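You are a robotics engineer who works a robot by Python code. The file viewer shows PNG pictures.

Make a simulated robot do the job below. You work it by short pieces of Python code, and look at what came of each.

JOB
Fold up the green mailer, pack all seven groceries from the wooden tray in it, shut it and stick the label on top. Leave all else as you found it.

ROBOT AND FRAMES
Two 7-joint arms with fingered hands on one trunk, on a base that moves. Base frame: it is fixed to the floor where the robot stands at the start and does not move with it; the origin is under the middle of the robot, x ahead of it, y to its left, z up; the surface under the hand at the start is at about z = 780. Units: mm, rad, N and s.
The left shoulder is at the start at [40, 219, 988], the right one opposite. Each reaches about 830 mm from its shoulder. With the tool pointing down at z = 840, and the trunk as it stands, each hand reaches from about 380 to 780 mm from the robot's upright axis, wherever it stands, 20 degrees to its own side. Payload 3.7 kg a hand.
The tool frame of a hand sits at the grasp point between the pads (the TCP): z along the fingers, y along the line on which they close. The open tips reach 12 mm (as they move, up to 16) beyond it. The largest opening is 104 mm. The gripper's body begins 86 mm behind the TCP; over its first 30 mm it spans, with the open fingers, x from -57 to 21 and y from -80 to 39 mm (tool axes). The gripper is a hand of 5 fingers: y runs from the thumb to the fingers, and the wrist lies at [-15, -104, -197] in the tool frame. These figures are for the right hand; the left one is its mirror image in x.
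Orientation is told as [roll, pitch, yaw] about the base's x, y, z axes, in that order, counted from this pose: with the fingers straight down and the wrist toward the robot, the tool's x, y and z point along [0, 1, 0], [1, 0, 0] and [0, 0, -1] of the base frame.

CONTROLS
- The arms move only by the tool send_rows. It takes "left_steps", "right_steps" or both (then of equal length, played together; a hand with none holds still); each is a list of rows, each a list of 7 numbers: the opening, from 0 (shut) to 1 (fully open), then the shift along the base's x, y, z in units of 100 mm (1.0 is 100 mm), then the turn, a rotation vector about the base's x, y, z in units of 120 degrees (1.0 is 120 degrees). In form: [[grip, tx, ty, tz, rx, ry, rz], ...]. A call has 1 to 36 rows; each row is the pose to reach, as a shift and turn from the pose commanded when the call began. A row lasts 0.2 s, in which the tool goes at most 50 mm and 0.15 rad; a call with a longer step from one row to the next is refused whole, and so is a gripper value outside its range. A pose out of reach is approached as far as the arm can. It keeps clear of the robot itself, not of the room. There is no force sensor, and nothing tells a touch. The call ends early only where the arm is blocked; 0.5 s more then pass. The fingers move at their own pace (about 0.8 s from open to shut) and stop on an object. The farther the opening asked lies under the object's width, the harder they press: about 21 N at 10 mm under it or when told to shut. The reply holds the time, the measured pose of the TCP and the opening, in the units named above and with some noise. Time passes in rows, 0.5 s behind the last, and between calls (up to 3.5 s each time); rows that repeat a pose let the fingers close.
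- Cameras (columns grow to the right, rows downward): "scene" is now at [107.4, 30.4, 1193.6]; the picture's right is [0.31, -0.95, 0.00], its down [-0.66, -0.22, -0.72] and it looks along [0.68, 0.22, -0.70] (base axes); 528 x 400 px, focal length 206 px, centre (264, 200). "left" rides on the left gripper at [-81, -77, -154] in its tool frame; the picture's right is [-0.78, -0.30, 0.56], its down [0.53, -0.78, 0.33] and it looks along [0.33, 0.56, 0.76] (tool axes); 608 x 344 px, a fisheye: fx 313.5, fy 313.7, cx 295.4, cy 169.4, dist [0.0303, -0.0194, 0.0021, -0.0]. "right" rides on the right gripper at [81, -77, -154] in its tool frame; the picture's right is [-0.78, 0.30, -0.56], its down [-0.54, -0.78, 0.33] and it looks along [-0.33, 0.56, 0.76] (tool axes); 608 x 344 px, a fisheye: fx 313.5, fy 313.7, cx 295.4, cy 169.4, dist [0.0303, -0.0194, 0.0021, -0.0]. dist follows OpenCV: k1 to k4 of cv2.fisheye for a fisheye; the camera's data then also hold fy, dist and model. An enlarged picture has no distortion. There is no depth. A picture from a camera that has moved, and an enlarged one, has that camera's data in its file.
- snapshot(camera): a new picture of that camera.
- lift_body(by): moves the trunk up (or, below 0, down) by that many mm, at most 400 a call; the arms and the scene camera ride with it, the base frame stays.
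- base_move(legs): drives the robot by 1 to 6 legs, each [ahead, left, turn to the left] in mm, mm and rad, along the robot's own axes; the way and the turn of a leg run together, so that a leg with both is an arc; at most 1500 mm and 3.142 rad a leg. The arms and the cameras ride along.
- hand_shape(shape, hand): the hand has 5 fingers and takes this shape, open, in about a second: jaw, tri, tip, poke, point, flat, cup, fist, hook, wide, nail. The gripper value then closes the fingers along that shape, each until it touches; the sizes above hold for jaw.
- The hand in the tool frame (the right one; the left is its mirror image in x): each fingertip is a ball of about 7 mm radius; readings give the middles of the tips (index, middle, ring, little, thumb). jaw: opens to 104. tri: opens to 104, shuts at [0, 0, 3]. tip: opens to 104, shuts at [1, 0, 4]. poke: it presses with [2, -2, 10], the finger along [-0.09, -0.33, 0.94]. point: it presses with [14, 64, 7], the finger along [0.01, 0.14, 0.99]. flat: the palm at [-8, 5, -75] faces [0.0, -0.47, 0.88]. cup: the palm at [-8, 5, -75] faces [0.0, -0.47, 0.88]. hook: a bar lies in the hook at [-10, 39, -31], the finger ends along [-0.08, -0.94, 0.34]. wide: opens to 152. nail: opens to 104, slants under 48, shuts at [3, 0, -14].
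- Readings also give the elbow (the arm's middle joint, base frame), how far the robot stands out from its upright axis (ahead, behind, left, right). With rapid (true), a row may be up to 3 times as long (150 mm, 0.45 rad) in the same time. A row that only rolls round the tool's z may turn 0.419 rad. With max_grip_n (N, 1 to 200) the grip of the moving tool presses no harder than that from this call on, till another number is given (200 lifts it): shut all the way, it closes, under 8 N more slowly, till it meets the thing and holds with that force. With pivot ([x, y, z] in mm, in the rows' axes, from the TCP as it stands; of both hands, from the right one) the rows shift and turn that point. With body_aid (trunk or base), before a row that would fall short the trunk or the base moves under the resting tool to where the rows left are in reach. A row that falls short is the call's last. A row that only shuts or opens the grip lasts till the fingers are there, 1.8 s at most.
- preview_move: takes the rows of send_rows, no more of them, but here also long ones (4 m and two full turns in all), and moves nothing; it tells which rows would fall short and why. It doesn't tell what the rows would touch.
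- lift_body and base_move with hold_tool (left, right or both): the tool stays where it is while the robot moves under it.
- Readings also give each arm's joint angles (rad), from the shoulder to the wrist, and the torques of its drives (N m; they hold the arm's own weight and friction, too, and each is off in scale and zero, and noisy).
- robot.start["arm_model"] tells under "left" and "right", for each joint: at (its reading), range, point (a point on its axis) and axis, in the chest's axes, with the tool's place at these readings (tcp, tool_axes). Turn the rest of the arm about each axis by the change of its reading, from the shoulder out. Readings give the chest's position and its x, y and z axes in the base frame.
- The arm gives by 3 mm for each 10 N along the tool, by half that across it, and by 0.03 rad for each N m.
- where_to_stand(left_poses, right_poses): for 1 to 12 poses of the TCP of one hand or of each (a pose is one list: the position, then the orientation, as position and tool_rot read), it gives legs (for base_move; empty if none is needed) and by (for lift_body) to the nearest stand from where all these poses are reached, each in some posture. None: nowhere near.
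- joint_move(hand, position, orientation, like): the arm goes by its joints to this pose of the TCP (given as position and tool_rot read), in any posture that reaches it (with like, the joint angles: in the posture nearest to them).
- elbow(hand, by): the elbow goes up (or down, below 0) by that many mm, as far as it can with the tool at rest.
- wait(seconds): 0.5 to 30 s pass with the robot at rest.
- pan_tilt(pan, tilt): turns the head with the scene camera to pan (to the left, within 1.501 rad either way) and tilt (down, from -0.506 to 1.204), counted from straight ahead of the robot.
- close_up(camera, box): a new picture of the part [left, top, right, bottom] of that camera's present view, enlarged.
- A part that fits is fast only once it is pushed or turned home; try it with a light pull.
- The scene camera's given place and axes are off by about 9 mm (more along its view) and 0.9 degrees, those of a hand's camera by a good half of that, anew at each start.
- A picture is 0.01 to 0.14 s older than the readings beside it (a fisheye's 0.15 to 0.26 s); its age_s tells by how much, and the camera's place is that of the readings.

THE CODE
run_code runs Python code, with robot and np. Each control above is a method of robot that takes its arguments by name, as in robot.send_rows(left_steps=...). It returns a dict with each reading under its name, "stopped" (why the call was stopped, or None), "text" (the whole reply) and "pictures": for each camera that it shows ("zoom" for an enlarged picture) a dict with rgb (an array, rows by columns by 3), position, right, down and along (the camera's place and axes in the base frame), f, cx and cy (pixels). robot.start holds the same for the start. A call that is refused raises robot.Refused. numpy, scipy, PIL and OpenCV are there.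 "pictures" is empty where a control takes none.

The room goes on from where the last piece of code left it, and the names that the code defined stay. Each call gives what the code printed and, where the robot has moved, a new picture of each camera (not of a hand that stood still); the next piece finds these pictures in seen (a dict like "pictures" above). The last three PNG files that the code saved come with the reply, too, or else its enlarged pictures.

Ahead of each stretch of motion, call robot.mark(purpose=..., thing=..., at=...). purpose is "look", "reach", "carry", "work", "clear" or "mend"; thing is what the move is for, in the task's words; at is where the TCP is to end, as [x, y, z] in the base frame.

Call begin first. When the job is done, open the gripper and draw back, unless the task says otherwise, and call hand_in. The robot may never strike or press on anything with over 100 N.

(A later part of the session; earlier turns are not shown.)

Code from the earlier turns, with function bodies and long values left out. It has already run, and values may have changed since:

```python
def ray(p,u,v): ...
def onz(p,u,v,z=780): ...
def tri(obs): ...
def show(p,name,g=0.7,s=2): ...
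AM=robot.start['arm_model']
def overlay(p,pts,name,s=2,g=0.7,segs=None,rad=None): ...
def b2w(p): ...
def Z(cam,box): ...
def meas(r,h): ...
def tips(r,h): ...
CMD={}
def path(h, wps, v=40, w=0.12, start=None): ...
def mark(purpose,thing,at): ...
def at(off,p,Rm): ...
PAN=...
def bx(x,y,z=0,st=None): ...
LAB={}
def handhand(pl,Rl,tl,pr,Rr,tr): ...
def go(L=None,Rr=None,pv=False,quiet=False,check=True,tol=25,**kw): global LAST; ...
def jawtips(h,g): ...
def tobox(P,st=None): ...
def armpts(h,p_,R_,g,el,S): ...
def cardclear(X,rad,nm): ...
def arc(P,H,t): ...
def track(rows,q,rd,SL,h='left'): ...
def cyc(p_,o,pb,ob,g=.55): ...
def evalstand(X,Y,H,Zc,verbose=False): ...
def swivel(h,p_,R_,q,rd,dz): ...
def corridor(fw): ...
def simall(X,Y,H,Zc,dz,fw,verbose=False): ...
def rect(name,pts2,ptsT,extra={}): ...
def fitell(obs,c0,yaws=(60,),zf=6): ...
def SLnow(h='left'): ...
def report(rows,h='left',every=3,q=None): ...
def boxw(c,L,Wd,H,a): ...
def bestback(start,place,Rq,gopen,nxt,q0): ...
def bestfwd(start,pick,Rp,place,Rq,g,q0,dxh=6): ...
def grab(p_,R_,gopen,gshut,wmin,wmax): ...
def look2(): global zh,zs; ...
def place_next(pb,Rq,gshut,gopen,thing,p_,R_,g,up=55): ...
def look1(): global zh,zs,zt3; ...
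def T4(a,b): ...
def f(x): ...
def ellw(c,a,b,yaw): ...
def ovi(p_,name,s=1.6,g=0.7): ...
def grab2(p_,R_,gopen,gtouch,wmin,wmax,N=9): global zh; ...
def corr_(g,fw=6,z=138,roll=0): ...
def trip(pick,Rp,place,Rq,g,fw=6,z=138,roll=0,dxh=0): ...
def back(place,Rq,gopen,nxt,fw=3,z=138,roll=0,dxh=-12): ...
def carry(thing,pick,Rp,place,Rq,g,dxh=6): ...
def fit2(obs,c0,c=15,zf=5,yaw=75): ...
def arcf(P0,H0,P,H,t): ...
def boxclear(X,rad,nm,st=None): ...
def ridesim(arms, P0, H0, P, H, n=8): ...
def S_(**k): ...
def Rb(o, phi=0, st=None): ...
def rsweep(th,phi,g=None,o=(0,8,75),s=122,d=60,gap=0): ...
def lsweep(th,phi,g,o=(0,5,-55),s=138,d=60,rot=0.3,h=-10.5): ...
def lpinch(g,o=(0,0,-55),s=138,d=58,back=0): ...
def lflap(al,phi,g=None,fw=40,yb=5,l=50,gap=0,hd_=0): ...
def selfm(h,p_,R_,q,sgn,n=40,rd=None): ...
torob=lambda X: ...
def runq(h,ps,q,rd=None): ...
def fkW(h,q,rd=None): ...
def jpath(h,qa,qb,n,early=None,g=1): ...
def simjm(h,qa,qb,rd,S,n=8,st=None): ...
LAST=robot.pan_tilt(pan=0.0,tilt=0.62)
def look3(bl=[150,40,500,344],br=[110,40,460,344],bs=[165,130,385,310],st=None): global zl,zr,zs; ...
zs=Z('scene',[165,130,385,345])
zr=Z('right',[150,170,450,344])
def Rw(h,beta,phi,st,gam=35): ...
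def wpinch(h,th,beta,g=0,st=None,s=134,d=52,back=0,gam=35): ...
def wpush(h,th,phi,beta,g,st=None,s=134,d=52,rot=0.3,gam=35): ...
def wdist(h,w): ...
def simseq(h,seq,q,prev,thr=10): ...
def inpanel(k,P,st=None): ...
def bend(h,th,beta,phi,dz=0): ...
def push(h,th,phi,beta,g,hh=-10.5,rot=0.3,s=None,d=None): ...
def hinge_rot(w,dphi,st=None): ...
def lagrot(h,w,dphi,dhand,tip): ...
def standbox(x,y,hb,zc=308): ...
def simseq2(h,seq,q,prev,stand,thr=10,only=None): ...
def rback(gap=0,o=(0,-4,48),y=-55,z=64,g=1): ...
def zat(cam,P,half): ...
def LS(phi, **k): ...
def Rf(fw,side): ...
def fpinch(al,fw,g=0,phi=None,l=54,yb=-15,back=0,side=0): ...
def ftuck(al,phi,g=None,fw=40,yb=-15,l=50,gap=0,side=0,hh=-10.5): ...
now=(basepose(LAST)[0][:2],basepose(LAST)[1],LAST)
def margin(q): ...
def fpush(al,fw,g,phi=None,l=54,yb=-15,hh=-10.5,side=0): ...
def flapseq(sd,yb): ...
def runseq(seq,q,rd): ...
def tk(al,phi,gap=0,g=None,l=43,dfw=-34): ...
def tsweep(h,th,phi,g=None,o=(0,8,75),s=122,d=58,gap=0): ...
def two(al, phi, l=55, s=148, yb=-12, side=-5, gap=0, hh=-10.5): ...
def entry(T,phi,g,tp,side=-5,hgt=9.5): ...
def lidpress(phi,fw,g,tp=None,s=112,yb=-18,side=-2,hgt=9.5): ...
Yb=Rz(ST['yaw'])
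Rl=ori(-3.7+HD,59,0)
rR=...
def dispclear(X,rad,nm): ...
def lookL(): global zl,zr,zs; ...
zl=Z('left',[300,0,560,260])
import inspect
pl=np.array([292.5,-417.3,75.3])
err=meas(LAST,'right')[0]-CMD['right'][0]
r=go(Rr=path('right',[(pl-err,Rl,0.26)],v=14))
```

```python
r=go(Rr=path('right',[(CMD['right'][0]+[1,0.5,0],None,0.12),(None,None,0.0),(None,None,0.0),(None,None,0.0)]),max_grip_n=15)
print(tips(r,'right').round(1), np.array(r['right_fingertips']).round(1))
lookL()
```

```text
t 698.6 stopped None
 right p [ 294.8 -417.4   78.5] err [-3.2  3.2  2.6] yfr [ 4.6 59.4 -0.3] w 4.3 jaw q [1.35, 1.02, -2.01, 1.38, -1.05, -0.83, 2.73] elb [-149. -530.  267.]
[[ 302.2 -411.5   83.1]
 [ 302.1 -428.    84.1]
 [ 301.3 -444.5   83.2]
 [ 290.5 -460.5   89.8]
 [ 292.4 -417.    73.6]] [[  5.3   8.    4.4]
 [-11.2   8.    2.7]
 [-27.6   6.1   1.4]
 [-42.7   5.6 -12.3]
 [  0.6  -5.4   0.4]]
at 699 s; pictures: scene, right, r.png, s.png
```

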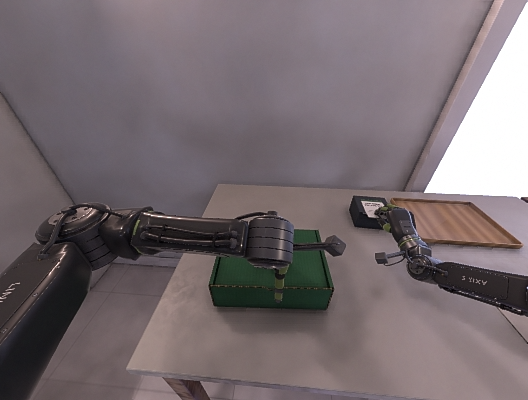

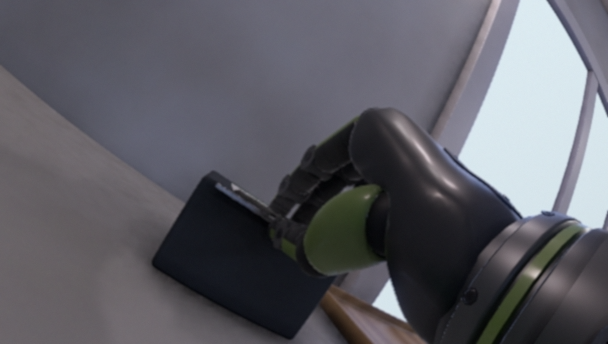

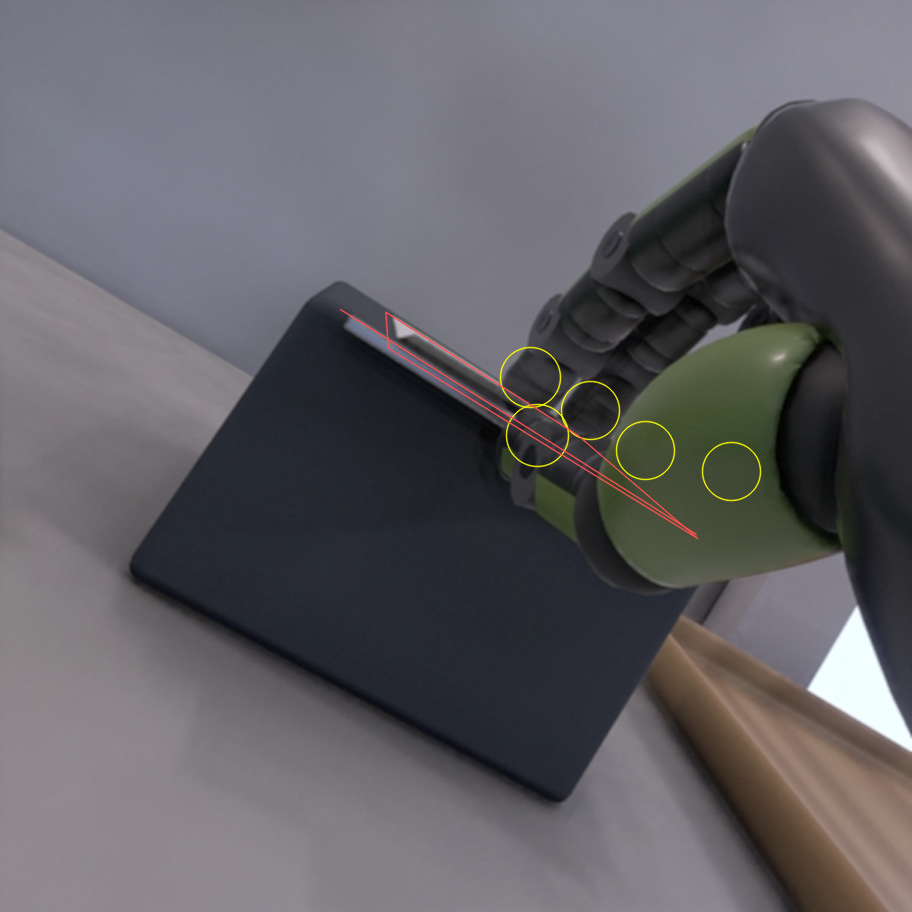

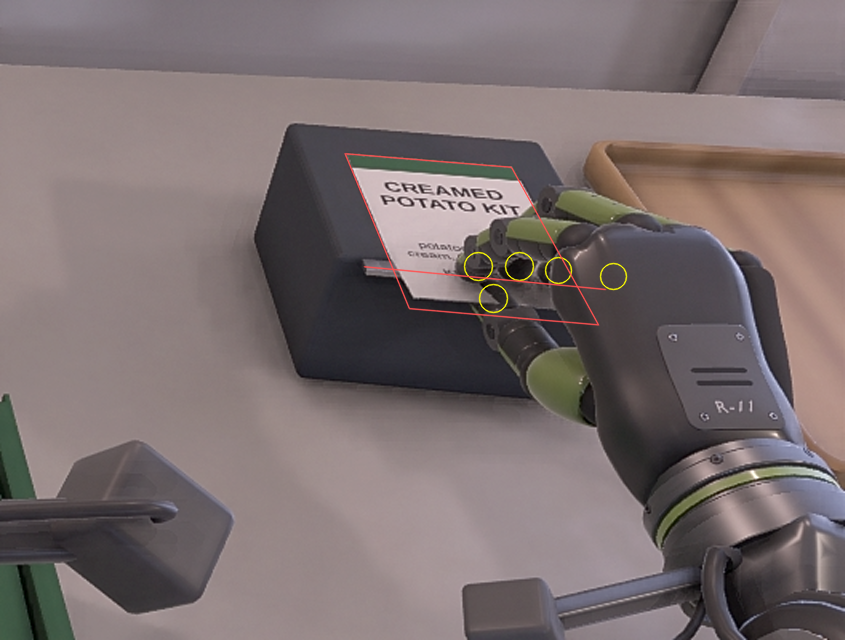

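```python
mark('carry','label',bx(-45,0,110))
p0=CMD['right'][0].copy()
r=go(Rr=path('right',[(p0+[6,0,26],None,0.0)],v=6))
print(tips(r,'right').round(1), np.array(r['right_fingertips']).round(1))
lookL()
```

```text
t 700.8 stopped None
 right p [ 301.1 -419.3   99.6] err [-3.   1.3 -2.3] yfr [ 4.4 59.1 -0.1] w 3.4 jaw q [1.39, 1.05, -1.99, 1.41, -1.02, -0.78, 2.68] elb [-153. -537.  276.]
[[ 306.8 -412.7  104.1]
 [ 307.1 -429.4  103.7]
 [ 304.1 -446.9  102.1]
 [ 296.7 -462.4  110.8]
 [ 299.4 -417.9   95.7]] [[  6.1   7.1   3. ]
 [-10.6   6.2   2.4]
 [-27.8   2.6  -0.5]
 [-42.7   5.6 -12.3]
 [  1.5  -4.1   0.7]]
at 701 s; pictures: scene, right, r.png, s.png
```

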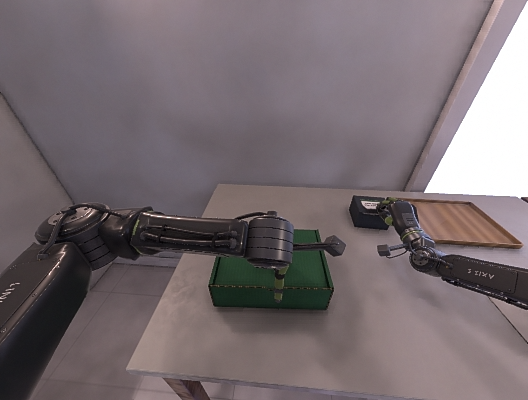

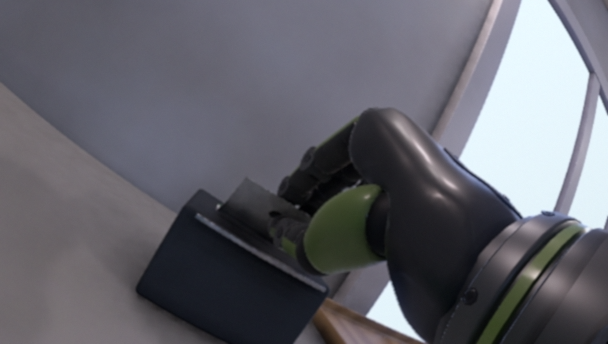

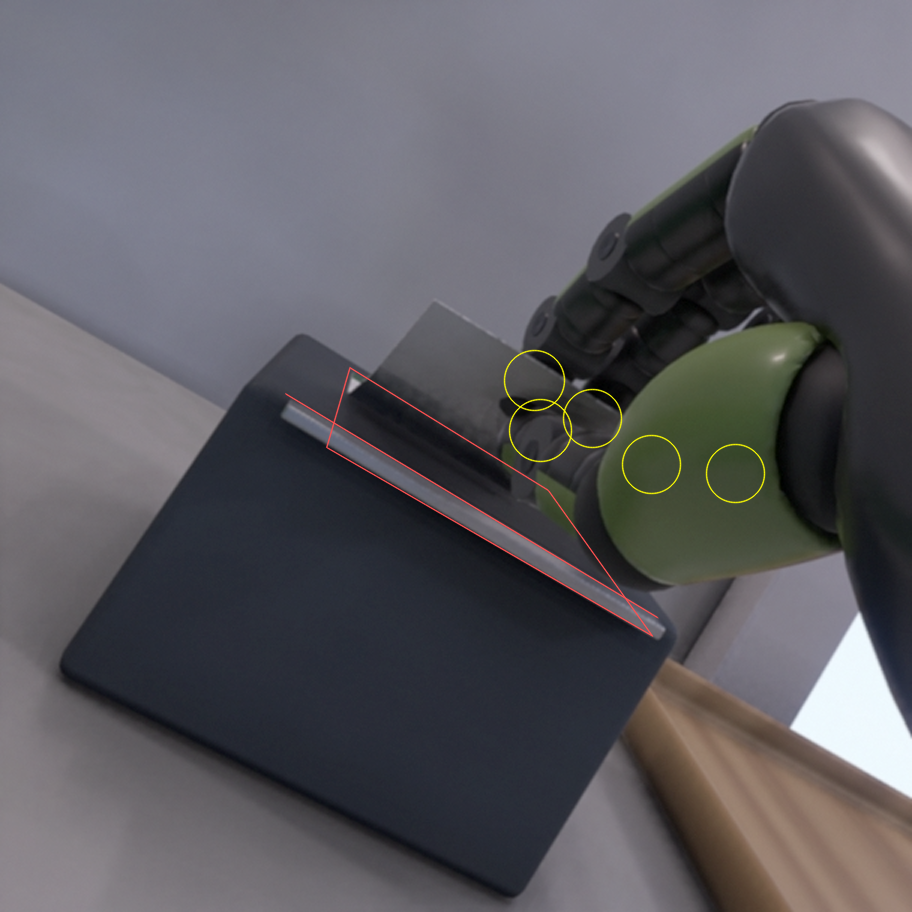

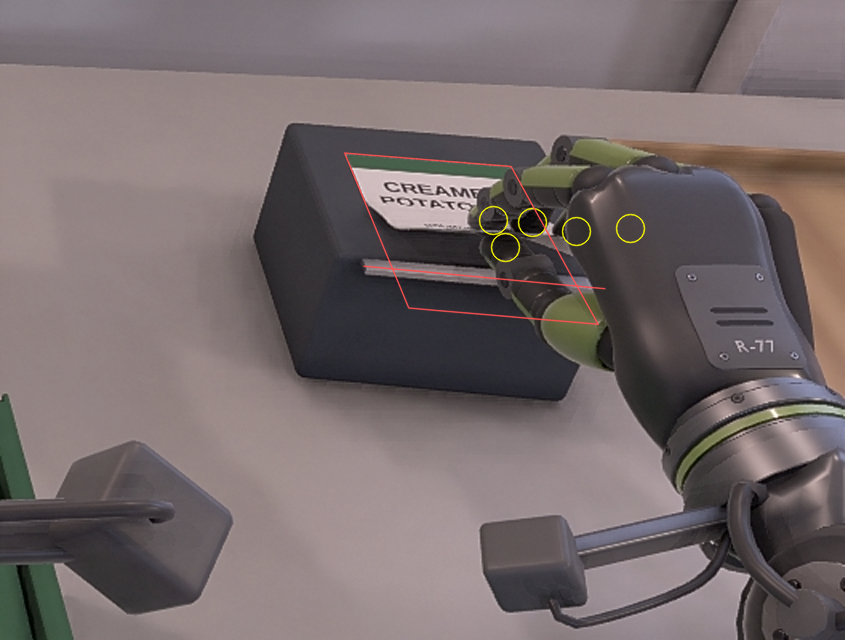

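```python
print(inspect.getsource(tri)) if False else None
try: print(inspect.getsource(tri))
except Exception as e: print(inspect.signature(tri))
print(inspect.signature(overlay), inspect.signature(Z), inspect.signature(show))
a=Z('right',[200,160,340,290]); b=Z('scene',[355,190,405,230])
show(a,'a.png',s=1.3,g=0.6) if 'g' in inspect.signature(show).parameters else None
show(b,'b.png',s=1.3,g=0.8) if 'g' in inspect.signature(show).parameters else None
print(a['rgb'].shape,b['rgb'].shape)
```

```text
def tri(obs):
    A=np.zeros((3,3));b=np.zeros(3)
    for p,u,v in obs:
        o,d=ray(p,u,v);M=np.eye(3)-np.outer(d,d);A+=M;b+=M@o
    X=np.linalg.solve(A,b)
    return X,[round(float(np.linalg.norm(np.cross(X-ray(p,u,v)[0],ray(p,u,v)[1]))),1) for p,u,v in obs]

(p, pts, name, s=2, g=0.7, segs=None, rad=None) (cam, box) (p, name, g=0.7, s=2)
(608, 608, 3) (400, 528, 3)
at 704 s; pictures: a.png, b.png
```

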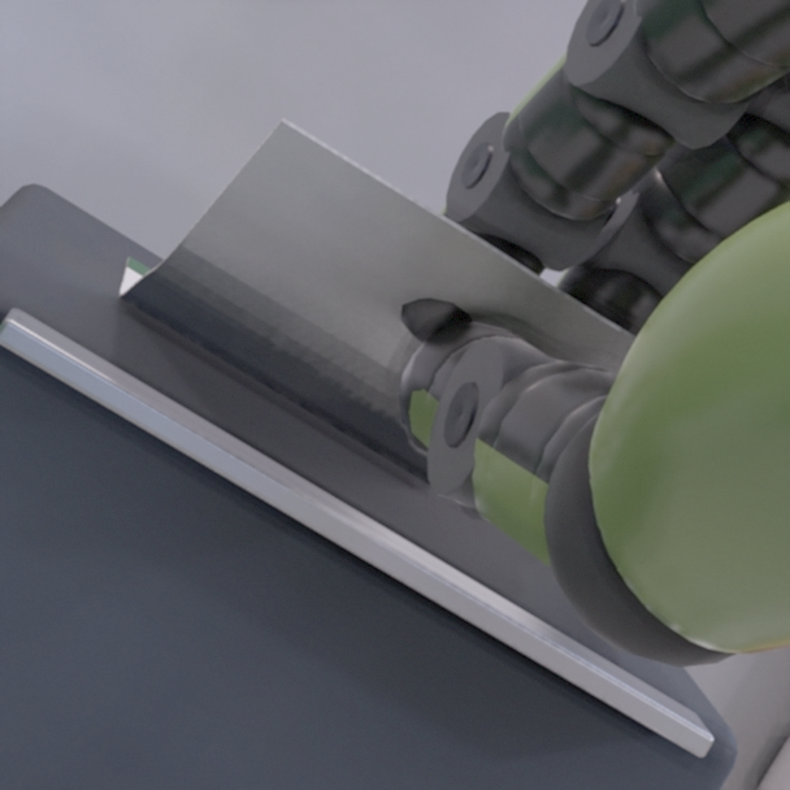

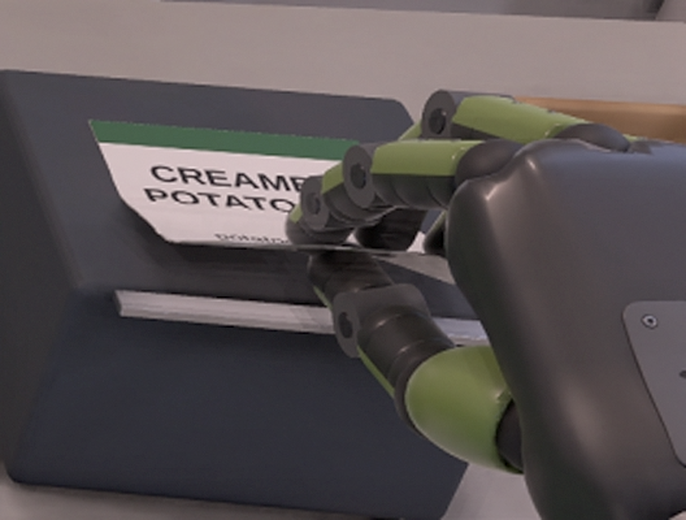

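```python
p0=CMD['right'][0].copy()
r=go(Rr=path('right',[(p0+[10,0,30],None,0.0),(p0+[14,0,52],None,0.0)],v=8))
print(tips(r,'right').round(1), np.array(r['right_fingertips']).round(1))
a=Z('right',[130,120,400,344]); b=Z('scene',[335,170,425,250])
show(a,'a.png',s=1.3,g=0.6);show(b,'b.png',s=1.5,g=0.8)
```

```text
t 707.8 stopped None
 right p [ 314.9 -416.6  152.7] err [-3.1  4.  -1.2] yfr [ 4.4 59.1 -0.2] w 1.3 jaw q [1.52, 1.07, -1.99, 1.45, -0.92, -0.67, 2.59] elb [-154. -540.  296.]
[[ 318.7 -410.4  154.3]
 [ 322.  -427.2  157.2]
 [ 317.9 -444.2  155.3]
 [ 310.3 -459.9  162.8]
 [ 315.1 -418.2  147.3]] [[  5.9   3.6   2.8]
 [-11.1   7.    3.1]
 [-27.8   2.6  -0.5]
 [-42.8   4.5 -11.9]
 [ -1.6  -4.6   2.9]]
at 708 s; pictures: scene, right, a.png, b.png
```

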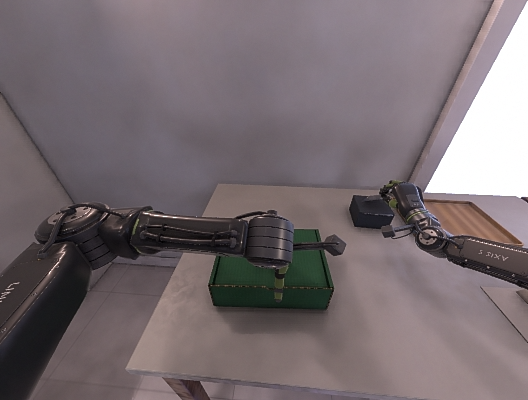

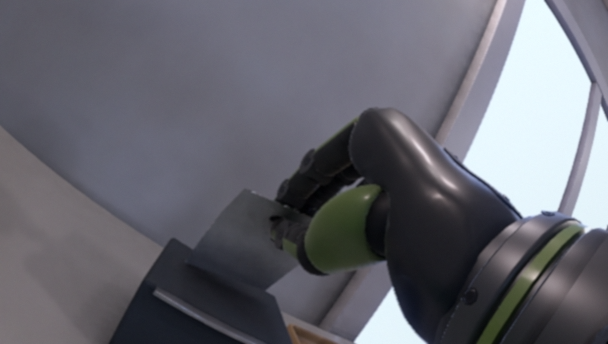

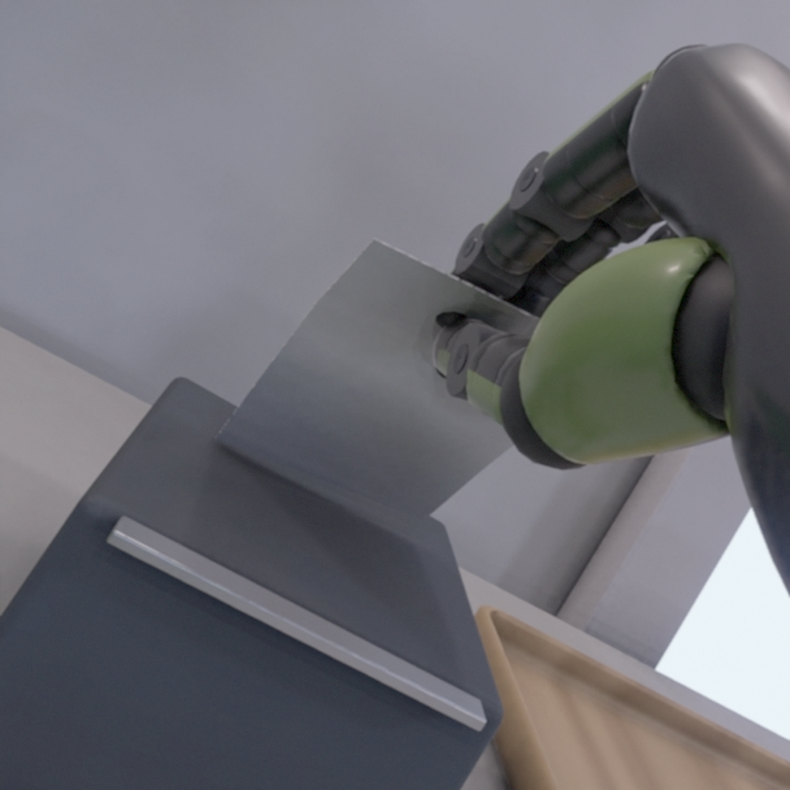

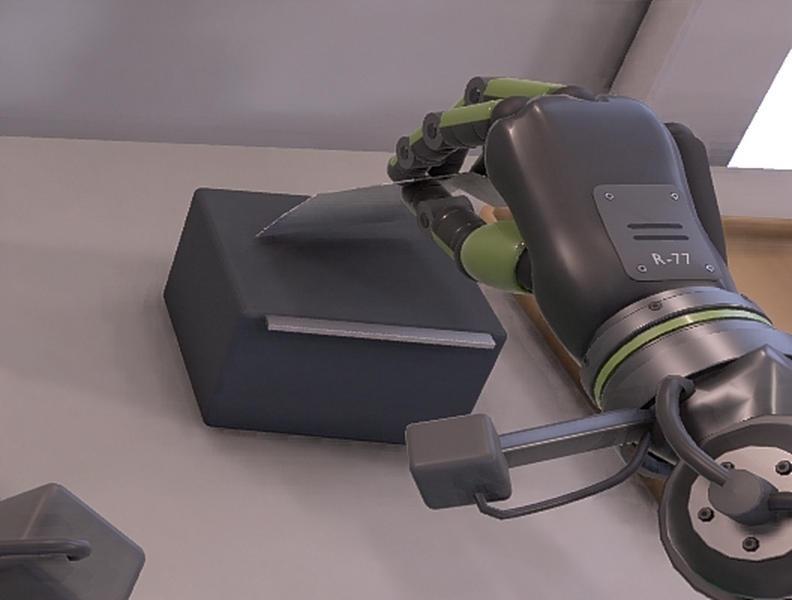

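```python
now=(now[0],now[1],LAST);print(b2w([*LAST['robot x, y, heading'][:2],780]),LAST['robot x, y, heading'])
stc=LS(91,flap=95,wL=90,wR=90)
qr=np.array(LAST['right_joint angles']);ql=np.array(LAST['left_joint angles'])
def W_(x,y,z,o,g=0): return [bx(x,y,z),Rb(o),g]
print(tobox(CMD['right'][0]))
seq=[([CMD['right'][0]+[-5,10,45],Rl,0],stc),(W_(130,-280,215,(5,59,0)),stc),(W_(70,-190,215,(8,59,0)),stc),(W_(30,-90,215,(8,59,0)),stc),(W_(-10,0,200,(8,59,0)),stc),(W_(-25,0,165,(8,59,0)),stc),(W_(-42,0,120,(8,59,0)),stc),(W_(-42,0,112,(8,59,0),0.1),stc),(W_(-110,0,118,(8,59,0),0.15),stc)]
simseq2('right',seq,qr,CMD['right'],now)
print()
for o in [(0,-4,-2),(-25,-4,-15),(-40,0,-25),(-40,15,-20),(-60,20,0),(-70,30,0),(-80,40,0)]:
    Rr_=Rb(o);tp=jawtips('left',0.1);pl_=at(tp[0],bx(32,-8,99),Rr_)
    print(o,handhand(pl_,Rr_,tp,bx(-42,0,116),Rb((8,59,0)),jawtips('right',0)),tobox(pl_+tp@Rr_.T).round().tolist())
    simseq2('left',[([pl_+Yb@[0,110,50],Rr_,0.1],stc),([pl_,Rr_,0.1],stc)],ql,CMD['left'],now)
```

```text
[-393.5  -69.     0. ] [87.4, 336.0, -0.112]
[ 212.3 -375.9  153.9]
88 95 [ 208. -366.  199.] 0 D 470 wr [ 460. -406.  211.] [ 1.6  1.1 -2.   1.5 -0.8 -0.6  2.4] 0.0 [-272. -486.  312.] 114 []
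88 95 [ 130. -280.  215.] 0 D 373 wr [ 386. -332.  227.] [ 1.7  1.2 -2.   2.  -0.6 -0.8  2.1] 0.0 [-298. -500.  321.] 164 []
88 95 [  70. -190.  215.] 0 D 304 wr [ 330. -252.  227.] [ 1.7  1.1 -2.   2.2 -0.5 -1.1  2. ] 0.0 [-271. -485.  321.] 169 []
88 95 [ 30. -90. 215.] 0 D 276 wr [ 292. -151.  227.] [ 1.6  0.8 -2.   2.4 -0.4 -1.5  1.9] 0.0 [-191. -416.  316.] 155 []
88 95 [-10.   0. 200.] 0 D 287 wr [255. -60. 212.] [ 1.5  0.4 -1.9  2.3 -0.3 -1.9  1.8] 0.0 [-135. -313.  288.] 219 []
88 95 [-25.   0. 165.] 0 D 290 wr [240. -59. 177.] [ 1.4  0.4 -2.   2.3 -0.4 -1.9  1.8] 0.0 [-135. -304.  265.] 225 []
88 95 [-42.   0. 120.] 0 D 303 wr [223. -59. 132.] [ 1.4  0.3 -2.1  2.2 -0.6 -2.   1.9] 0.0 [-138. -293.  233.] 233 ['lid:th10=9']
88 95 [-42.   0. 112.] 0.1 D 308 wr [223. -59. 124.] [ 1.3  0.3 -2.1  2.2 -0.6 -2.   1.9] 0.0 [-139. -292.  229.] 234 ['F:th6=9', 'lid:th10=-3', 'flap:th7=7']
88 95 [-110.    0.  118.] 0.15 D 270 wr [155. -57. 130.] [ 1.   0.4 -1.9  2.4 -0.9 -2.   1.5] 0.001 [-187. -303.  136.] 220 []

(0, -4, -2) (17, 'th8', 'f1_8') [[32.0, -8.0, 99.0], [32.0, 9.0, 98.0], [33.0, 25.0, 102.0], [36.0, 41.0, 114.0], [7.0, -2.0, 102.0]]
88 95 [ 20. 108. 154.] 0.1 D 396 wr [418. 112. 357.] [ 1.6  0.6 -1.4  1.9  1.1 -1.5  1.2] 0.0 [-182.  398.  315.] 591 []
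88 95 [ 20.  -2. 104.] 0.1 D 435 wr [415.   2. 307.] [ 1.5  0.3 -1.5  1.7  0.9 -1.5  1.4] 0.0 [-141.  305.  292.] 478 ['lid:f0_8=-4', 'lid:f1_8=-5', 'lid:f2_8=-1', 'lid:th10=-2']
(-25, -4, -15) (27, 'th8', 'f0_8') [[32.0, -8.0, 99.0], [39.0, 7.0, 95.0], [47.0, 21.0, 94.0], [57.0, 36.0, 102.0], [12.0, 8.0, 100.0]]
88 95 [ 24. 113. 152.] 0.1 D 424 wr [461. 193. 345.] [ 1.5  0.8 -1.3  1.8  1.4 -1.1  0.6] 0.0 [-212.  436.  291.] 672 []
88 95 [ 24.   3. 102.] 0.1 D 441 wr [458.  83. 295.] [ 1.4  0.5 -1.4  1.7  1.2 -1.1  0.8] 0.0 [-165.  362.  269.] 559 ['lid:f0_8=-4', 'lid:f1_8=-8', 'lid:f2_8=-8', 'lid:f3_8=-1', 'lid:th10=-3']
(-40, 0, -25) (36, 'th8', 'f0_8') [[32.0, -8.0, 99.0], [42.0, 4.0, 92.0], [53.0, 16.0, 89.0], [66.0, 29.0, 94.0], [16.0, 13.0, 97.0]]
88 95 [ 27. 115. 150.] 0.1 D 462 wr [501. 236. 322.] [ 1.4  0.8 -1.2  1.6  1.8 -1.1  0.1] 0.0 [-216.  437.  270.] 692 []
88 95 [ 27.   5. 100.] 0.1 D 470 wr [498. 126. 272.] [ 1.3  0.5 -1.3  1.5  1.6 -0.9  0.3] 0.0 [-175.  374.  249.] 590 ['lid:f0_8=-4', 'lid:f1_8=-6', 'lid:f2_7=-6', 'lid:f3_8=-8', 'lid:th10=-6']
(-40, 15, -20) (29, 'th7', 'f0_8') [[32.0, -8.0, 99.0], [42.0, 4.0, 93.0], [53.0, 17.0, 92.0], [63.0, 32.0, 98.0], [15.0, 11.0, 92.0]]
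88 95 [ 26. 115. 148.] 0.1 D 408 wr [446. 247. 296.] [ 1.4  0.9 -1.4  1.8  1.6 -0.7  0.3] 0.001 [-253.  472.  276.] 692 []
88 95 [26.  5. 98.] 0.1 D 418 wr [443. 137. 246.] [ 1.3  0.7 -1.5  1.8  1.2 -0.6  0.7] 0.0 [-196.  408.  249.] 590 ['lid:f0_8=-4', 'lid:f1_8=-7', 'lid:f2_8=-6', 'lid:f3_8=-5', 'lid:th10=-7']
(-60, 20, 0) (37, 'th6', 'f0_8') [[32.0, -8.0, 99.0], [47.0, 0.0, 99.0], [60.0, 9.0, 103.0], [72.0, 19.0, 116.0], [25.0, 16.0, 91.0]]
88 95 [ 31. 116. 149.] 0.1 D 414 wr [452. 247. 298.] [ 1.4  0.9 -1.4  1.8  1.8 -0.6 -0.4] 0.001 [-249.  471.  289.] 683 []
88 95 [31.  6. 99.] 0.1 D 423 wr [449. 137. 248.] [ 1.4  0.6 -1.6  1.8  1.4 -0.5  0.1] 0.0 [-190.  407.  276.] 577 ['lid:f0_8=-4', 'lid:f1_8=-4', 'lid:f2_8=-1', 'lid:th10=-6']
(-70, 30, 0) (47, 'th7', 'f0_8') [[32.0, -8.0, 99.0], [48.0, -2.0, 99.0], [63.0, 4.0, 103.0], [75.0, 14.0, 115.0], [30.0, 15.0, 87.0]]
88 95 [ 33. 116. 146.] 0.1 D 442 wr [475. 278. 265.] [ 1.3  0.9 -1.3  1.7  2.2 -0.7 -0.9] 0.001 [-255.  470.  256.] 692 []
88 95 [33.  6. 96.] 0.1 D 446 wr [472. 168. 215.] [ 1.3  0.7 -1.5  1.7  2.  -0.4 -0.7] 0.0 [-203.  414.  242.] 590 ['lid:f0_8=-4', 'lid:f1_8=-4', 'lid:f2_8=-1', 'lid:th9=-9']
(-80, 40, 0) (48, 'f0_6', 'f1_8') [[32.0, -8.0, 99.0], [49.0, -5.0, 99.0], [64.0, -0.0, 103.0], [78.0, 9.0, 113.0], [34.0, 13.0, 84.0]]
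88 95 [ 36. 115. 144.] 0.1 D 482 wr [507. 300. 228.] [ 1.1  0.8 -1.1  1.5  2.5 -0.9 -1.3] 0.001 [-248.  452.  217.] 692 []
88 95 [36.  5. 94.] 0.1 D 485 wr [504. 190. 178.] [ 1.1  0.6 -1.2  1.5  2.4 -0.7 -1.3] 0.0 [-212.  397.  187.] 590 ['lid:f0_8=-4', 'lid:f1_8=-4', 'lid:f2_8=-1', 'lid:f3_8=10', 'lid:th8=-10']
at 708 s; pictures: none, as the robot has not moved
```

```python
Rp=Rb((8,52,0));RL=Rb((-45,-4,-2))
seq=[([CMD['right'][0]+[-3,4,40],Rl,0],stc),(W_(140,-290,222,(6,57,0)),stc),(W_(75,-195,225,(8,55,0)),stc),(W_(30,-90,222,(8,53,0)),stc),(W_(0,0,215,(8,52,0)),stc),(W_(-15,0,180,(8,52,0)),stc),(W_(-42,0,116,(8,52,0)),stc),(W_(-75,0,120,(8,52,0),0.15),stc)]
simseq2('right',seq,qr,CMD['right'],now)
Lw=[(CMD['left'][0]+[0,5,22],None,0.9,2),(bx(25,150,150),RL,0.1)]
simseq2('left',[([bx(25,150,150),RL,0.1],stc),([bx(28,0,103),RL,0.1],stc)],ql,CMD['left'],now)
Rw=[tuple(seq[0][0])+(3,)]+[tuple(s[0]) for s in seq[1:5]]
PR=path('right',Rw,v=26);PL=path('left',Lw,v=28,w=0.1)
print(len(PR),len(PL))
o=go(PL,PR,pv=True)
```

```text
88 95 [ 209. -372.  194.] 0 D 475 wr [ 461. -413.  206.] [ 1.6  1.1 -2.   1.5 -0.8 -0.6  2.5] 0.0 [-271. -485.  310.] 110 []
88 95 [ 140. -290.  222.] 0 D 385 wr [ 396. -346.  242.] [ 1.8  1.2 -2.   1.9 -0.5 -0.7  2.1] 0.0 [-301. -501.  327.] 160 []
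88 95 [  75. -195.  225.] 0 D 305 wr [ 336. -257.  253.] [ 1.8  1.1 -2.1  2.2 -0.3 -1.   1.9] 0.0 [-277. -488.  336.] 179 []
88 95 [ 30. -90. 222.] 0 D 271 wr [ 295. -151.  257.] [ 1.8  0.8 -2.   2.4 -0.2 -1.5  1.9] 0.0 [-193. -415.  345.] 166 []
88 95 [  0.   0. 215.] 0 D 286 wr [268. -60. 254.] [ 1.7  0.4 -1.9  2.3 -0.  -1.8  1.9] 0.0 [-136. -316.  336.] 226 []
88 95 [-15.   0. 180.] 0 D 283 wr [253. -59. 219.] [ 1.6  0.4 -2.   2.3 -0.1 -1.8  1.9] 0.0 [-132. -306.  313.] 230 []
88 95 [-42.   0. 116.] 0 D 292 wr [226. -59. 155.] [ 1.5  0.3 -2.1  2.3 -0.3 -2.   2. ] 0.0 [-130. -285.  267.] 243 ['lid:th10=6']
88 95 [-75.   0. 120.] 0.15 D 271 wr [193. -58. 159.] [ 1.2  0.4 -2.   2.4 -0.5 -2.   1.7] 0.002 [-153. -302.  198.] 223 ['lid:th10=4', 'flap:th10=8']
88 95 [ 25. 150. 150.] 0.1 D 430 wr [467. 210. 353.] [ 1.5  0.8 -1.4  1.7  1.5 -1.2  0.1] 0.0 [-218.  444.  306.] 697 []
88 95 [ 28.  -0. 103.] 0.1 D 456 wr [466.  60. 306.] [ 1.5  0.4 -1.5  1.6  1.3 -1.1  0.4] 0.0 [-153.  341.  289.] 555 ['lid:f0_8=-5', 'lid:f1_8=-6', 'lid:f2_8=-2', 'lid:f3_8=9', 'lid:th10=-2']
22 10
22 rows every row is in reach
at 710 s; pictures: scene
```

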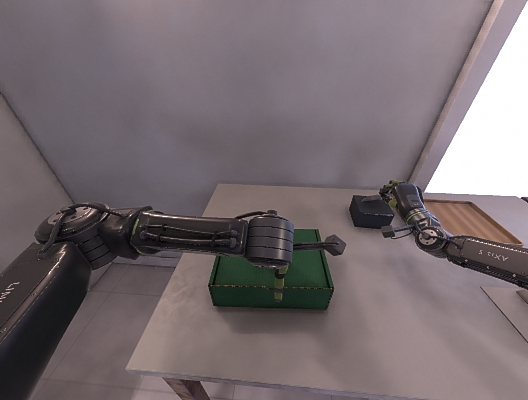

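```python
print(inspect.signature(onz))
print('BL',tri([(b,258/1.5,237/1.5),(a,220/1.3,438/1.3)]),'FL',tri([(b,316/1.5,195/1.5),(a,374/1.3,239/1.3)]))
print(onz(b,258/1.5,237/1.5,73.5),LAB['BL'])
```

```text
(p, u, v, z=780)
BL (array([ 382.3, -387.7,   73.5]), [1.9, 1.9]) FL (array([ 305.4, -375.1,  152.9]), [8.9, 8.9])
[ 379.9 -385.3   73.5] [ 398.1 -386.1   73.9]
at 710 s; pictures: none, as the robot has not moved
```

```python
mark('carry','label',bx(0,0,215))
r=go(PL,PR,max_grip_n=9)
print(np.array(r['right_fingertips']).round(1))
a=Z('right',[130,120,400,344]); b=Z('scene',[195,180,345,320]); c=Z('left',[150,20,480,330])
show(a,'a.png',s=1.3,g=0.6);show(b,'b.png',s=1.7,g=0.8);show(c,'c.png',s=1.4,g=0.7)
```

```text
t 715.6 stopped None
 left p [107.3  98.  150.1] err [0.8 2.  0.1] yfr [-42.4  -3.8  -2.1] w 12.4 jaw q [1.49, 0.79, -1.33, 1.73, 1.51, -1.18, 0.13] elb [-152.  379.  298.]
 right p [ 85.2 -50.9 212.6] err [-3.3  4.1 -2.4] yfr [10.6 51.6 -0.1] w 0.6 jaw q [1.68, 0.41, -1.9, 2.32, -0.04, -1.78, 1.86] elb [ -36. -373.  338.]
[[  5.7   5.2   3.6]
 [-10.7   6.2   2.7]
 [-27.7   0.2   0. ]
 [-41.7   3.9 -12.7]
 [  0.1  -5.8   1.9]]
at 716 s; pictures: scene, right, left, a.png, b.png, c.png
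```

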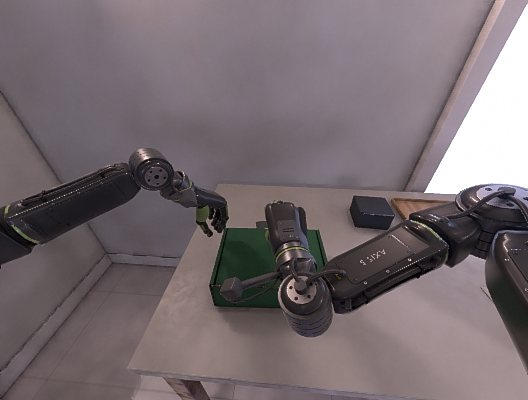

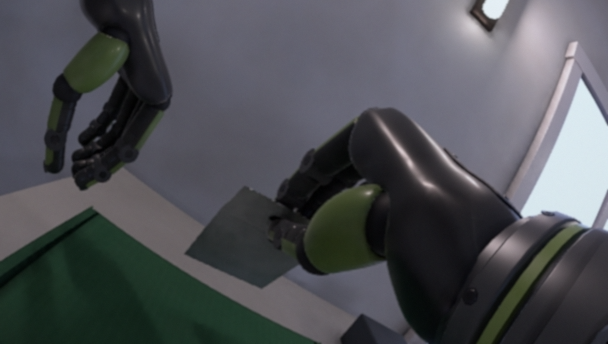

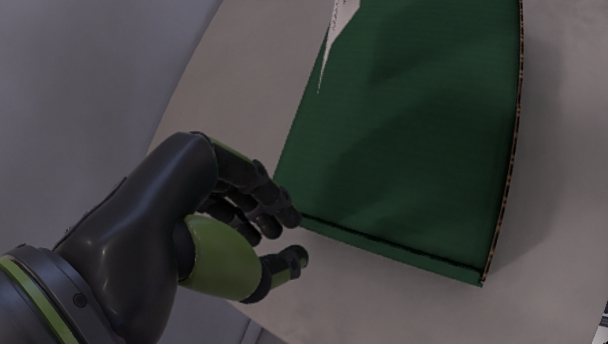

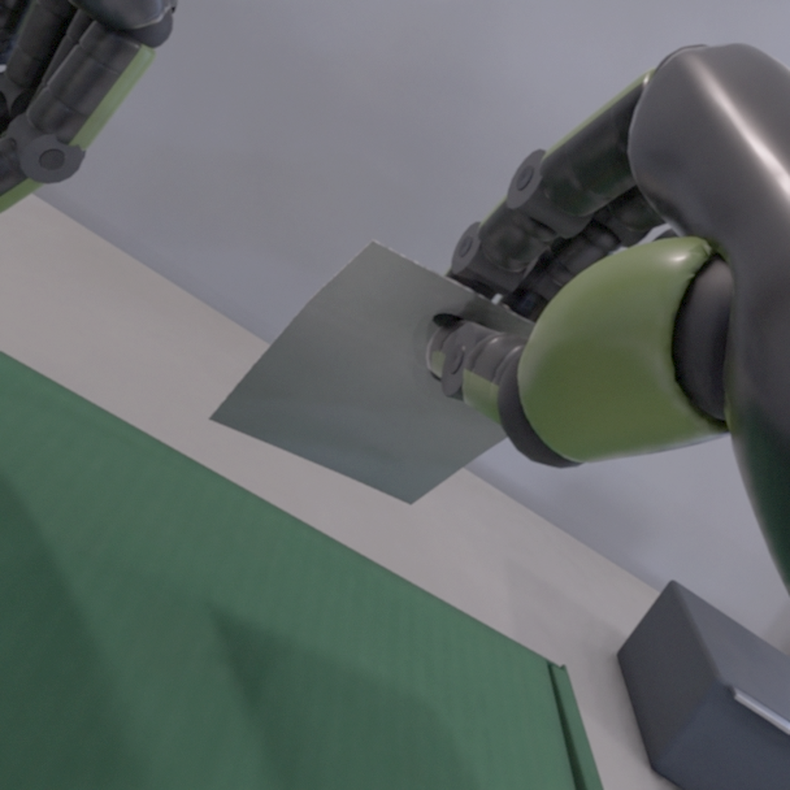

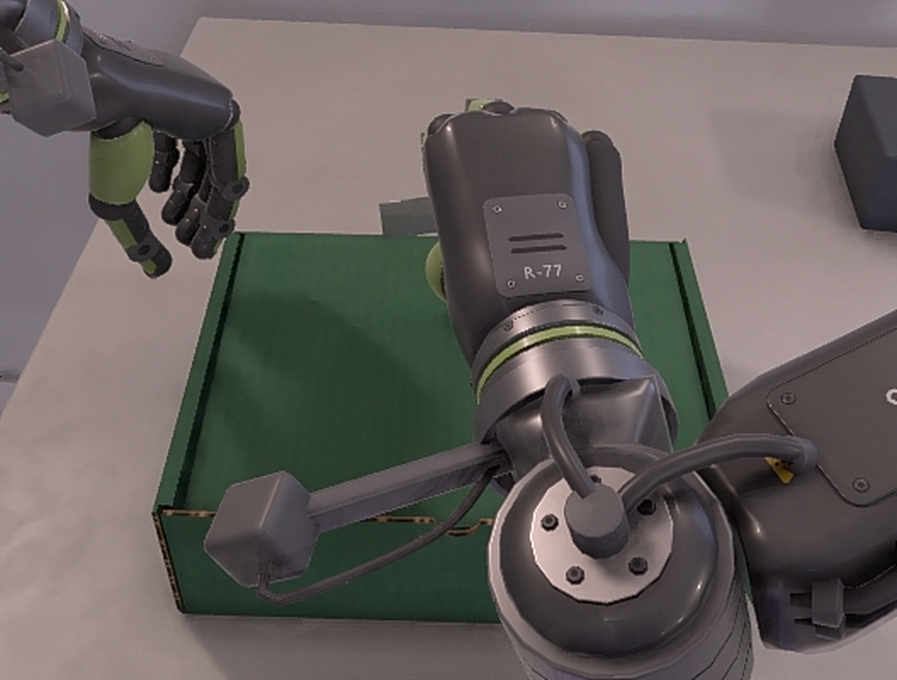

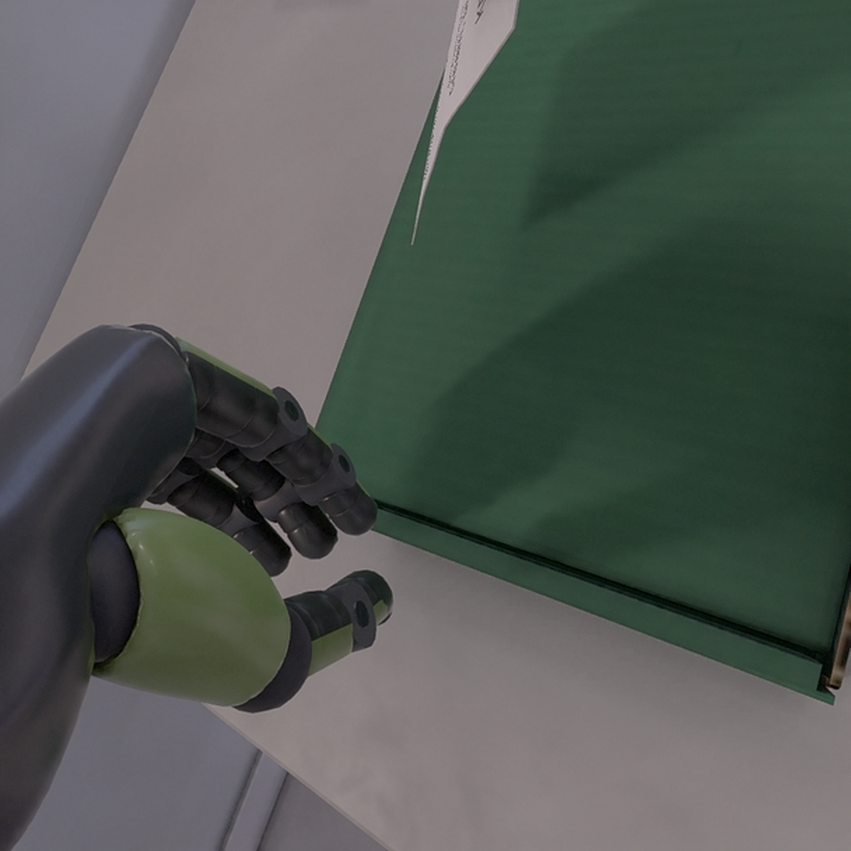

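```python
BL,e=tri([(a,211/1.3,418/1.3),(c,413/1.4,244/1.4)]);print('BL',tobox(BL),e)
print('BL3',tobox(tri([(a,211/1.3,418/1.3),(c,413/1.4,244/1.4),(b,383/1.7,235/1.7)])[0]))
FL,e=tri([(a,374/1.3,240/1.3),(b,379/1.7,203/1.7)]);print('FL',tobox(FL),e)
c2=Z('left',[290,0,390,110]);show(c2,'c.png',s=1.3,g=0.7)
print(tobox(tips(LAST,'right')).round(1))
segs=[(bx(x0,y0,z0),bx(x1,y1,z1)) for (x0,y0,z0,x1,y1,z1) in [(-58,38,92,58,38,92),(58,38,92,58,-38,92),(58,-38,92,-58,-38,92),(-58,-38,92,-58,38,92),(-95,138,93,95,138,93),(95,138,93,95,-138,93),(95,-138,93,-95,-138,93),(-95,-138,93,-95,138,93)]]
overlay(a,[BL],'a.png',s=1.3,g=0.6,segs=segs);overlay(b,[BL],'b.png',s=1.7,g=0.8,segs=segs)
print({k:(np.round(v[3].min(0),1),np.round(v[3].max(0),1)) for k,v in PAN.items() if k in('lid','base')})
```

```text
BL [ 48.7  41.8 133.9] [0.6, 0.6]
BL3 [ 48.9  42.7 135.5]
FL [-17.3  39.2 221.2] [1.4, 1.4]
[[  2.1  10.8 214.4]
 [  4.3  -5.5 215.8]
 [  0.8 -23.1 212.8]
 [ -4.8 -38.  223.6]
 [ -5.2   4.1 206.9]]
Traceback (most recent call last):
  File "code355", line 8, in <module>
    print({k:(np.round(v[3].min(0),1),np.round(v[3].max(0),1)) for k,v in PAN.items() if k in('lid','base')})
                       ^^^^^^^^
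AttributeError: 'list' object has no attribute 'min'
at 716 s; pictures: c.png, a.png, b.png
```

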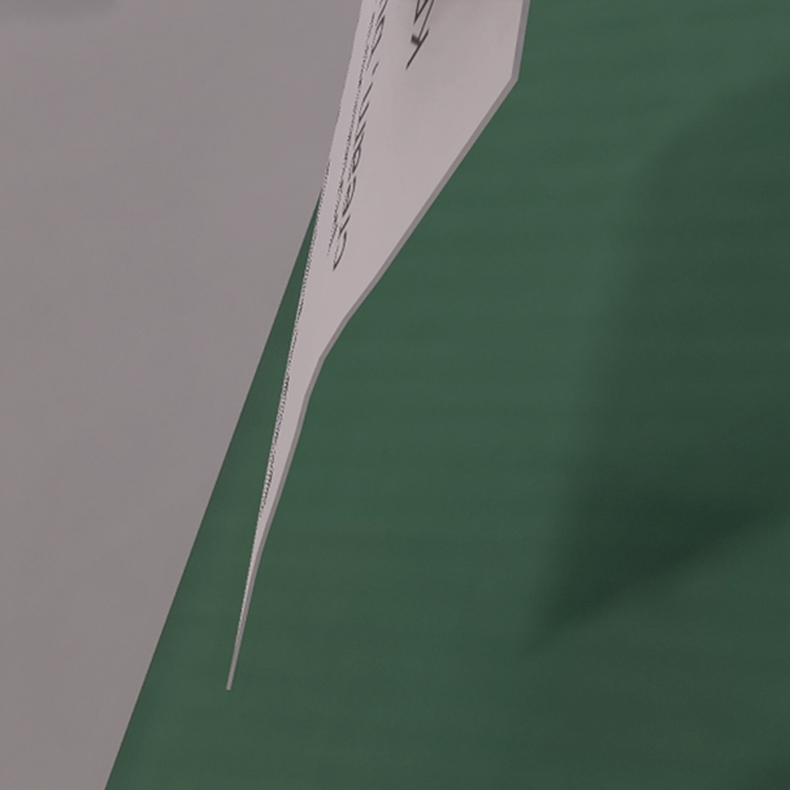

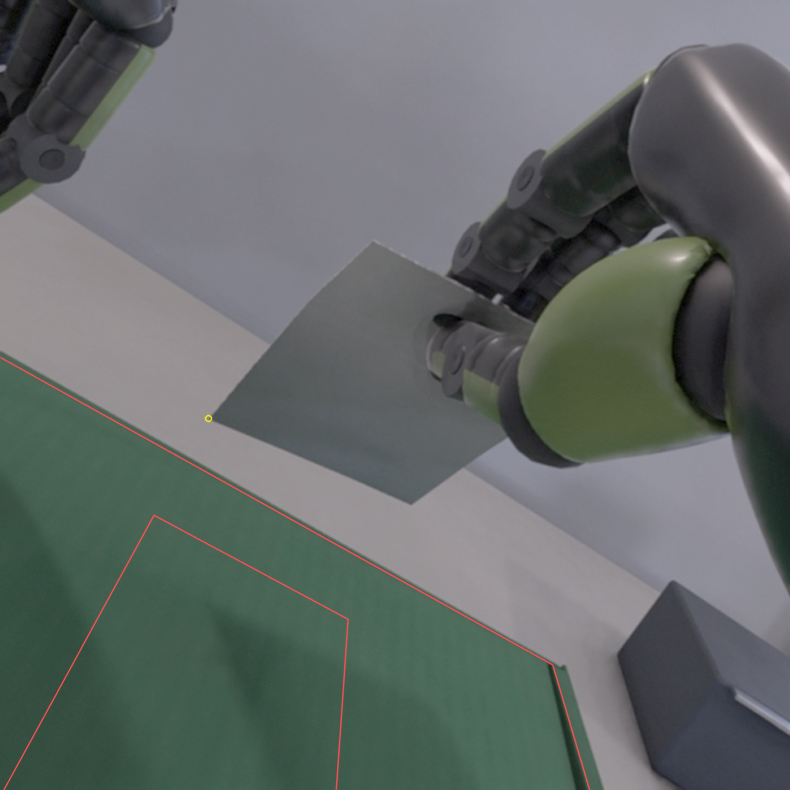

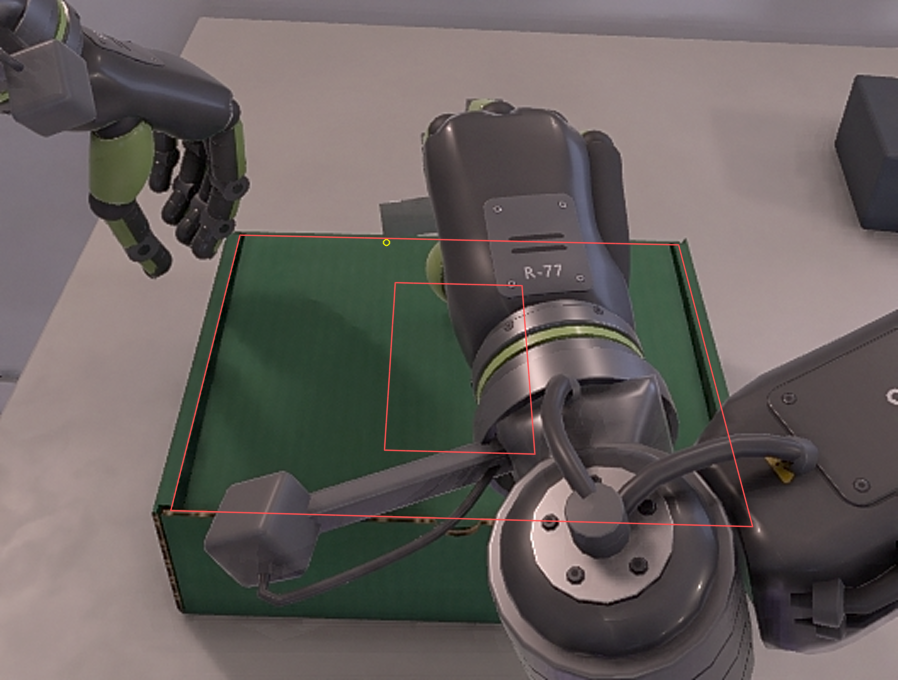

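```python
o_,d_=ray(a,411/1.3,504/1.3)
o1,d1=ray(a,211/1.3,418/1.3);BL1=o1+d1*((BL-o1)@d1)
FL=tri([(a,374/1.3,240/1.3),(c2,516/1.3,79/1.3)]);print('FL',tobox(FL[0]),FL[1]);FL=FL[0]
P0=tips(LAST,'right')[[0,1,4,4]].mean(0)
for t in range(220,300,6):
    X=o_+t*d_;print(t,tobox(X).round(1),'BL',np.linalg.norm(X-BL1).round(1),'FL',np.linalg.norm(X-FL).round(1),'pinch',np.linalg.norm(X-P0).round(1))
print(np.linalg.norm(BL1-P0),np.linalg.norm(FL-P0),np.linalg.norm(FL-BL1),tobox(P0))
```

```text
FL [-20.2  38.4 220.9] [0.5, 0.5]
220 [  0.6 -12.3 164.2] BL 78.1 FL 78.9 pinch 49.4
226 [  5.8 -14.2 161.9] BL 75.4 FL 83.2 pinch 52.6
232 [ 11.  -16.  159.6] BL 73.1 FL 87.8 pinch 56.3
238 [ 16.2 -17.8 157.2] BL 71.3 FL 92.5 pinch 60.3
244 [ 21.4 -19.7 154.9] BL 69.9 FL 97.3 pinch 64.7
250 [ 26.6 -21.5 152.6] BL 69.0 FL 102.3 pinch 69.3
256 [ 31.9 -23.3 150.3] BL 68.7 FL 107.3 pinch 74.1
262 [ 37.1 -25.2 147.9] BL 68.8 FL 112.5 pinch 79.0
268 [ 42.3 -27.  145.6] BL 69.5 FL 117.7 pinch 84.1
274 [ 47.5 -28.8 143.3] BL 70.7 FL 123.0 pinch 89.3
280 [ 52.7 -30.7 140.9] BL 72.3 FL 128.4 pinch 94.6
286 [ 58.  -32.5 138.6] BL 74.4 FL 133.8 pinch 100.0
292 [ 63.2 -34.3 136.3] BL 76.9 FL 139.3 pinch 105.5
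298 [ 68.4 -36.2 134. ] BL 79.8 FL 144.8 pinch 111.0
99.0482518210026 41.17136565996208 110.84950467962311 [ -1.    3.4 211. ]
at 716 s; pictures: none, as the robot has not moved
```

```python
now=(now[0],now[1],LAST);qr=np.array(LAST['right_joint angles']);ql=np.array(LAST['left_joint angles'])
for hd,f1,f2 in [(1.5,52,45),(1.5,50,40)]:
    seq=[(W_(0,0,178,(hd,f1,0)),stc),(W_(-20,0,146,(hd,(f1+f2)/2,0)),stc),(W_(-33,0,116,(hd,f2,0)),stc),(W_(-50,0,116,(hd,f2,0),0.15),stc),(W_(-72,-10,122,(hd+8,f2-8,0),0.15),stc)]
    simseq2('right',seq,qr,CMD['right'],now);print()
print(AM['right']['range'])
```

```text
88 95 [  0.   0. 178.] 0 D 307 wr [265. -35. 217.] [ 1.6  0.3 -1.9  2.2 -0.1 -1.9  1.9] 0.0 [-129. -285.  308.] 248 []
88 95 [-20.  -0. 146.] 0 D 302 wr [248. -34. 199.] [ 1.5  0.3 -2.   2.2 -0.1 -2.   1.9] 0.0 [-128. -278.  288.] 252 []
88 95 [-33.  -0. 116.] 0 D 302 wr [238. -34. 182.] [ 1.5  0.3 -2.   2.2 -0.1 -2.   1.9] 0.0 [-130. -275.  270.] 253 ['lid:th10=6']
88 95 [-50.   0. 116.] 0.15 D 292 wr [221. -34. 182.] [ 1.3  0.3 -1.9  2.3 -0.2 -2.   1.8] 0.049 [-140. -283.  229.] 243 ['lid:th10=1']
88 95 [-72. -10. 122.] 0.15 D 249 wr [214. -71. 217.] [ 1.4  0.4 -1.8  2.4 -0.1 -1.9  1.7] 0.0 [-148. -324.  246.] 206 ['lid:th10=9']

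88 95 [  0.   0. 178.] 0 D 306 wr [266. -35. 225.] [ 1.6  0.3 -1.9  2.2 -0.  -1.9  1.9] 0.0 [-130. -287.  310.] 247 []
88 95 [-20.  -0. 146.] 0 D 299 wr [251. -34. 212.] [ 1.5  0.3 -1.9  2.3 -0.  -1.9  1.9] 0.0 [-129. -283.  292.] 248 []
88 95 [-33.  -0. 116.] 0 D 299 wr [245. -34. 200.] [ 1.5  0.3 -1.9  2.3  0.  -1.9  1.9] 0.0 [-130. -282.  276.] 247 ['lid:th10=6']
88 95 [-50.   0. 116.] 0.15 D 288 wr [228. -34. 200.] [ 1.5  0.3 -1.9  2.3  0.  -2.   1.9] 0.017 [-129. -275.  272.] 254 ['lid:th10=2']
88 95 [-72. -10. 122.] 0.15 D 250 wr [223. -70. 234.] [ 1.5  0.4 -1.9  2.4  0.1 -1.8  1.9] 0.0 [-139. -318.  293.] 217 ['lid:th10=10']

[[-1.15192, 2.96706], [-0.40143, 2.56563], [-2.56563, 2.56563], [0.03491, 2.51327], [-2.86234, 2.86234], [-2.00713, 2.00713], [-3.00197, 3.00197]]
at 716 s; pictures: none, as the robot has not moved
```

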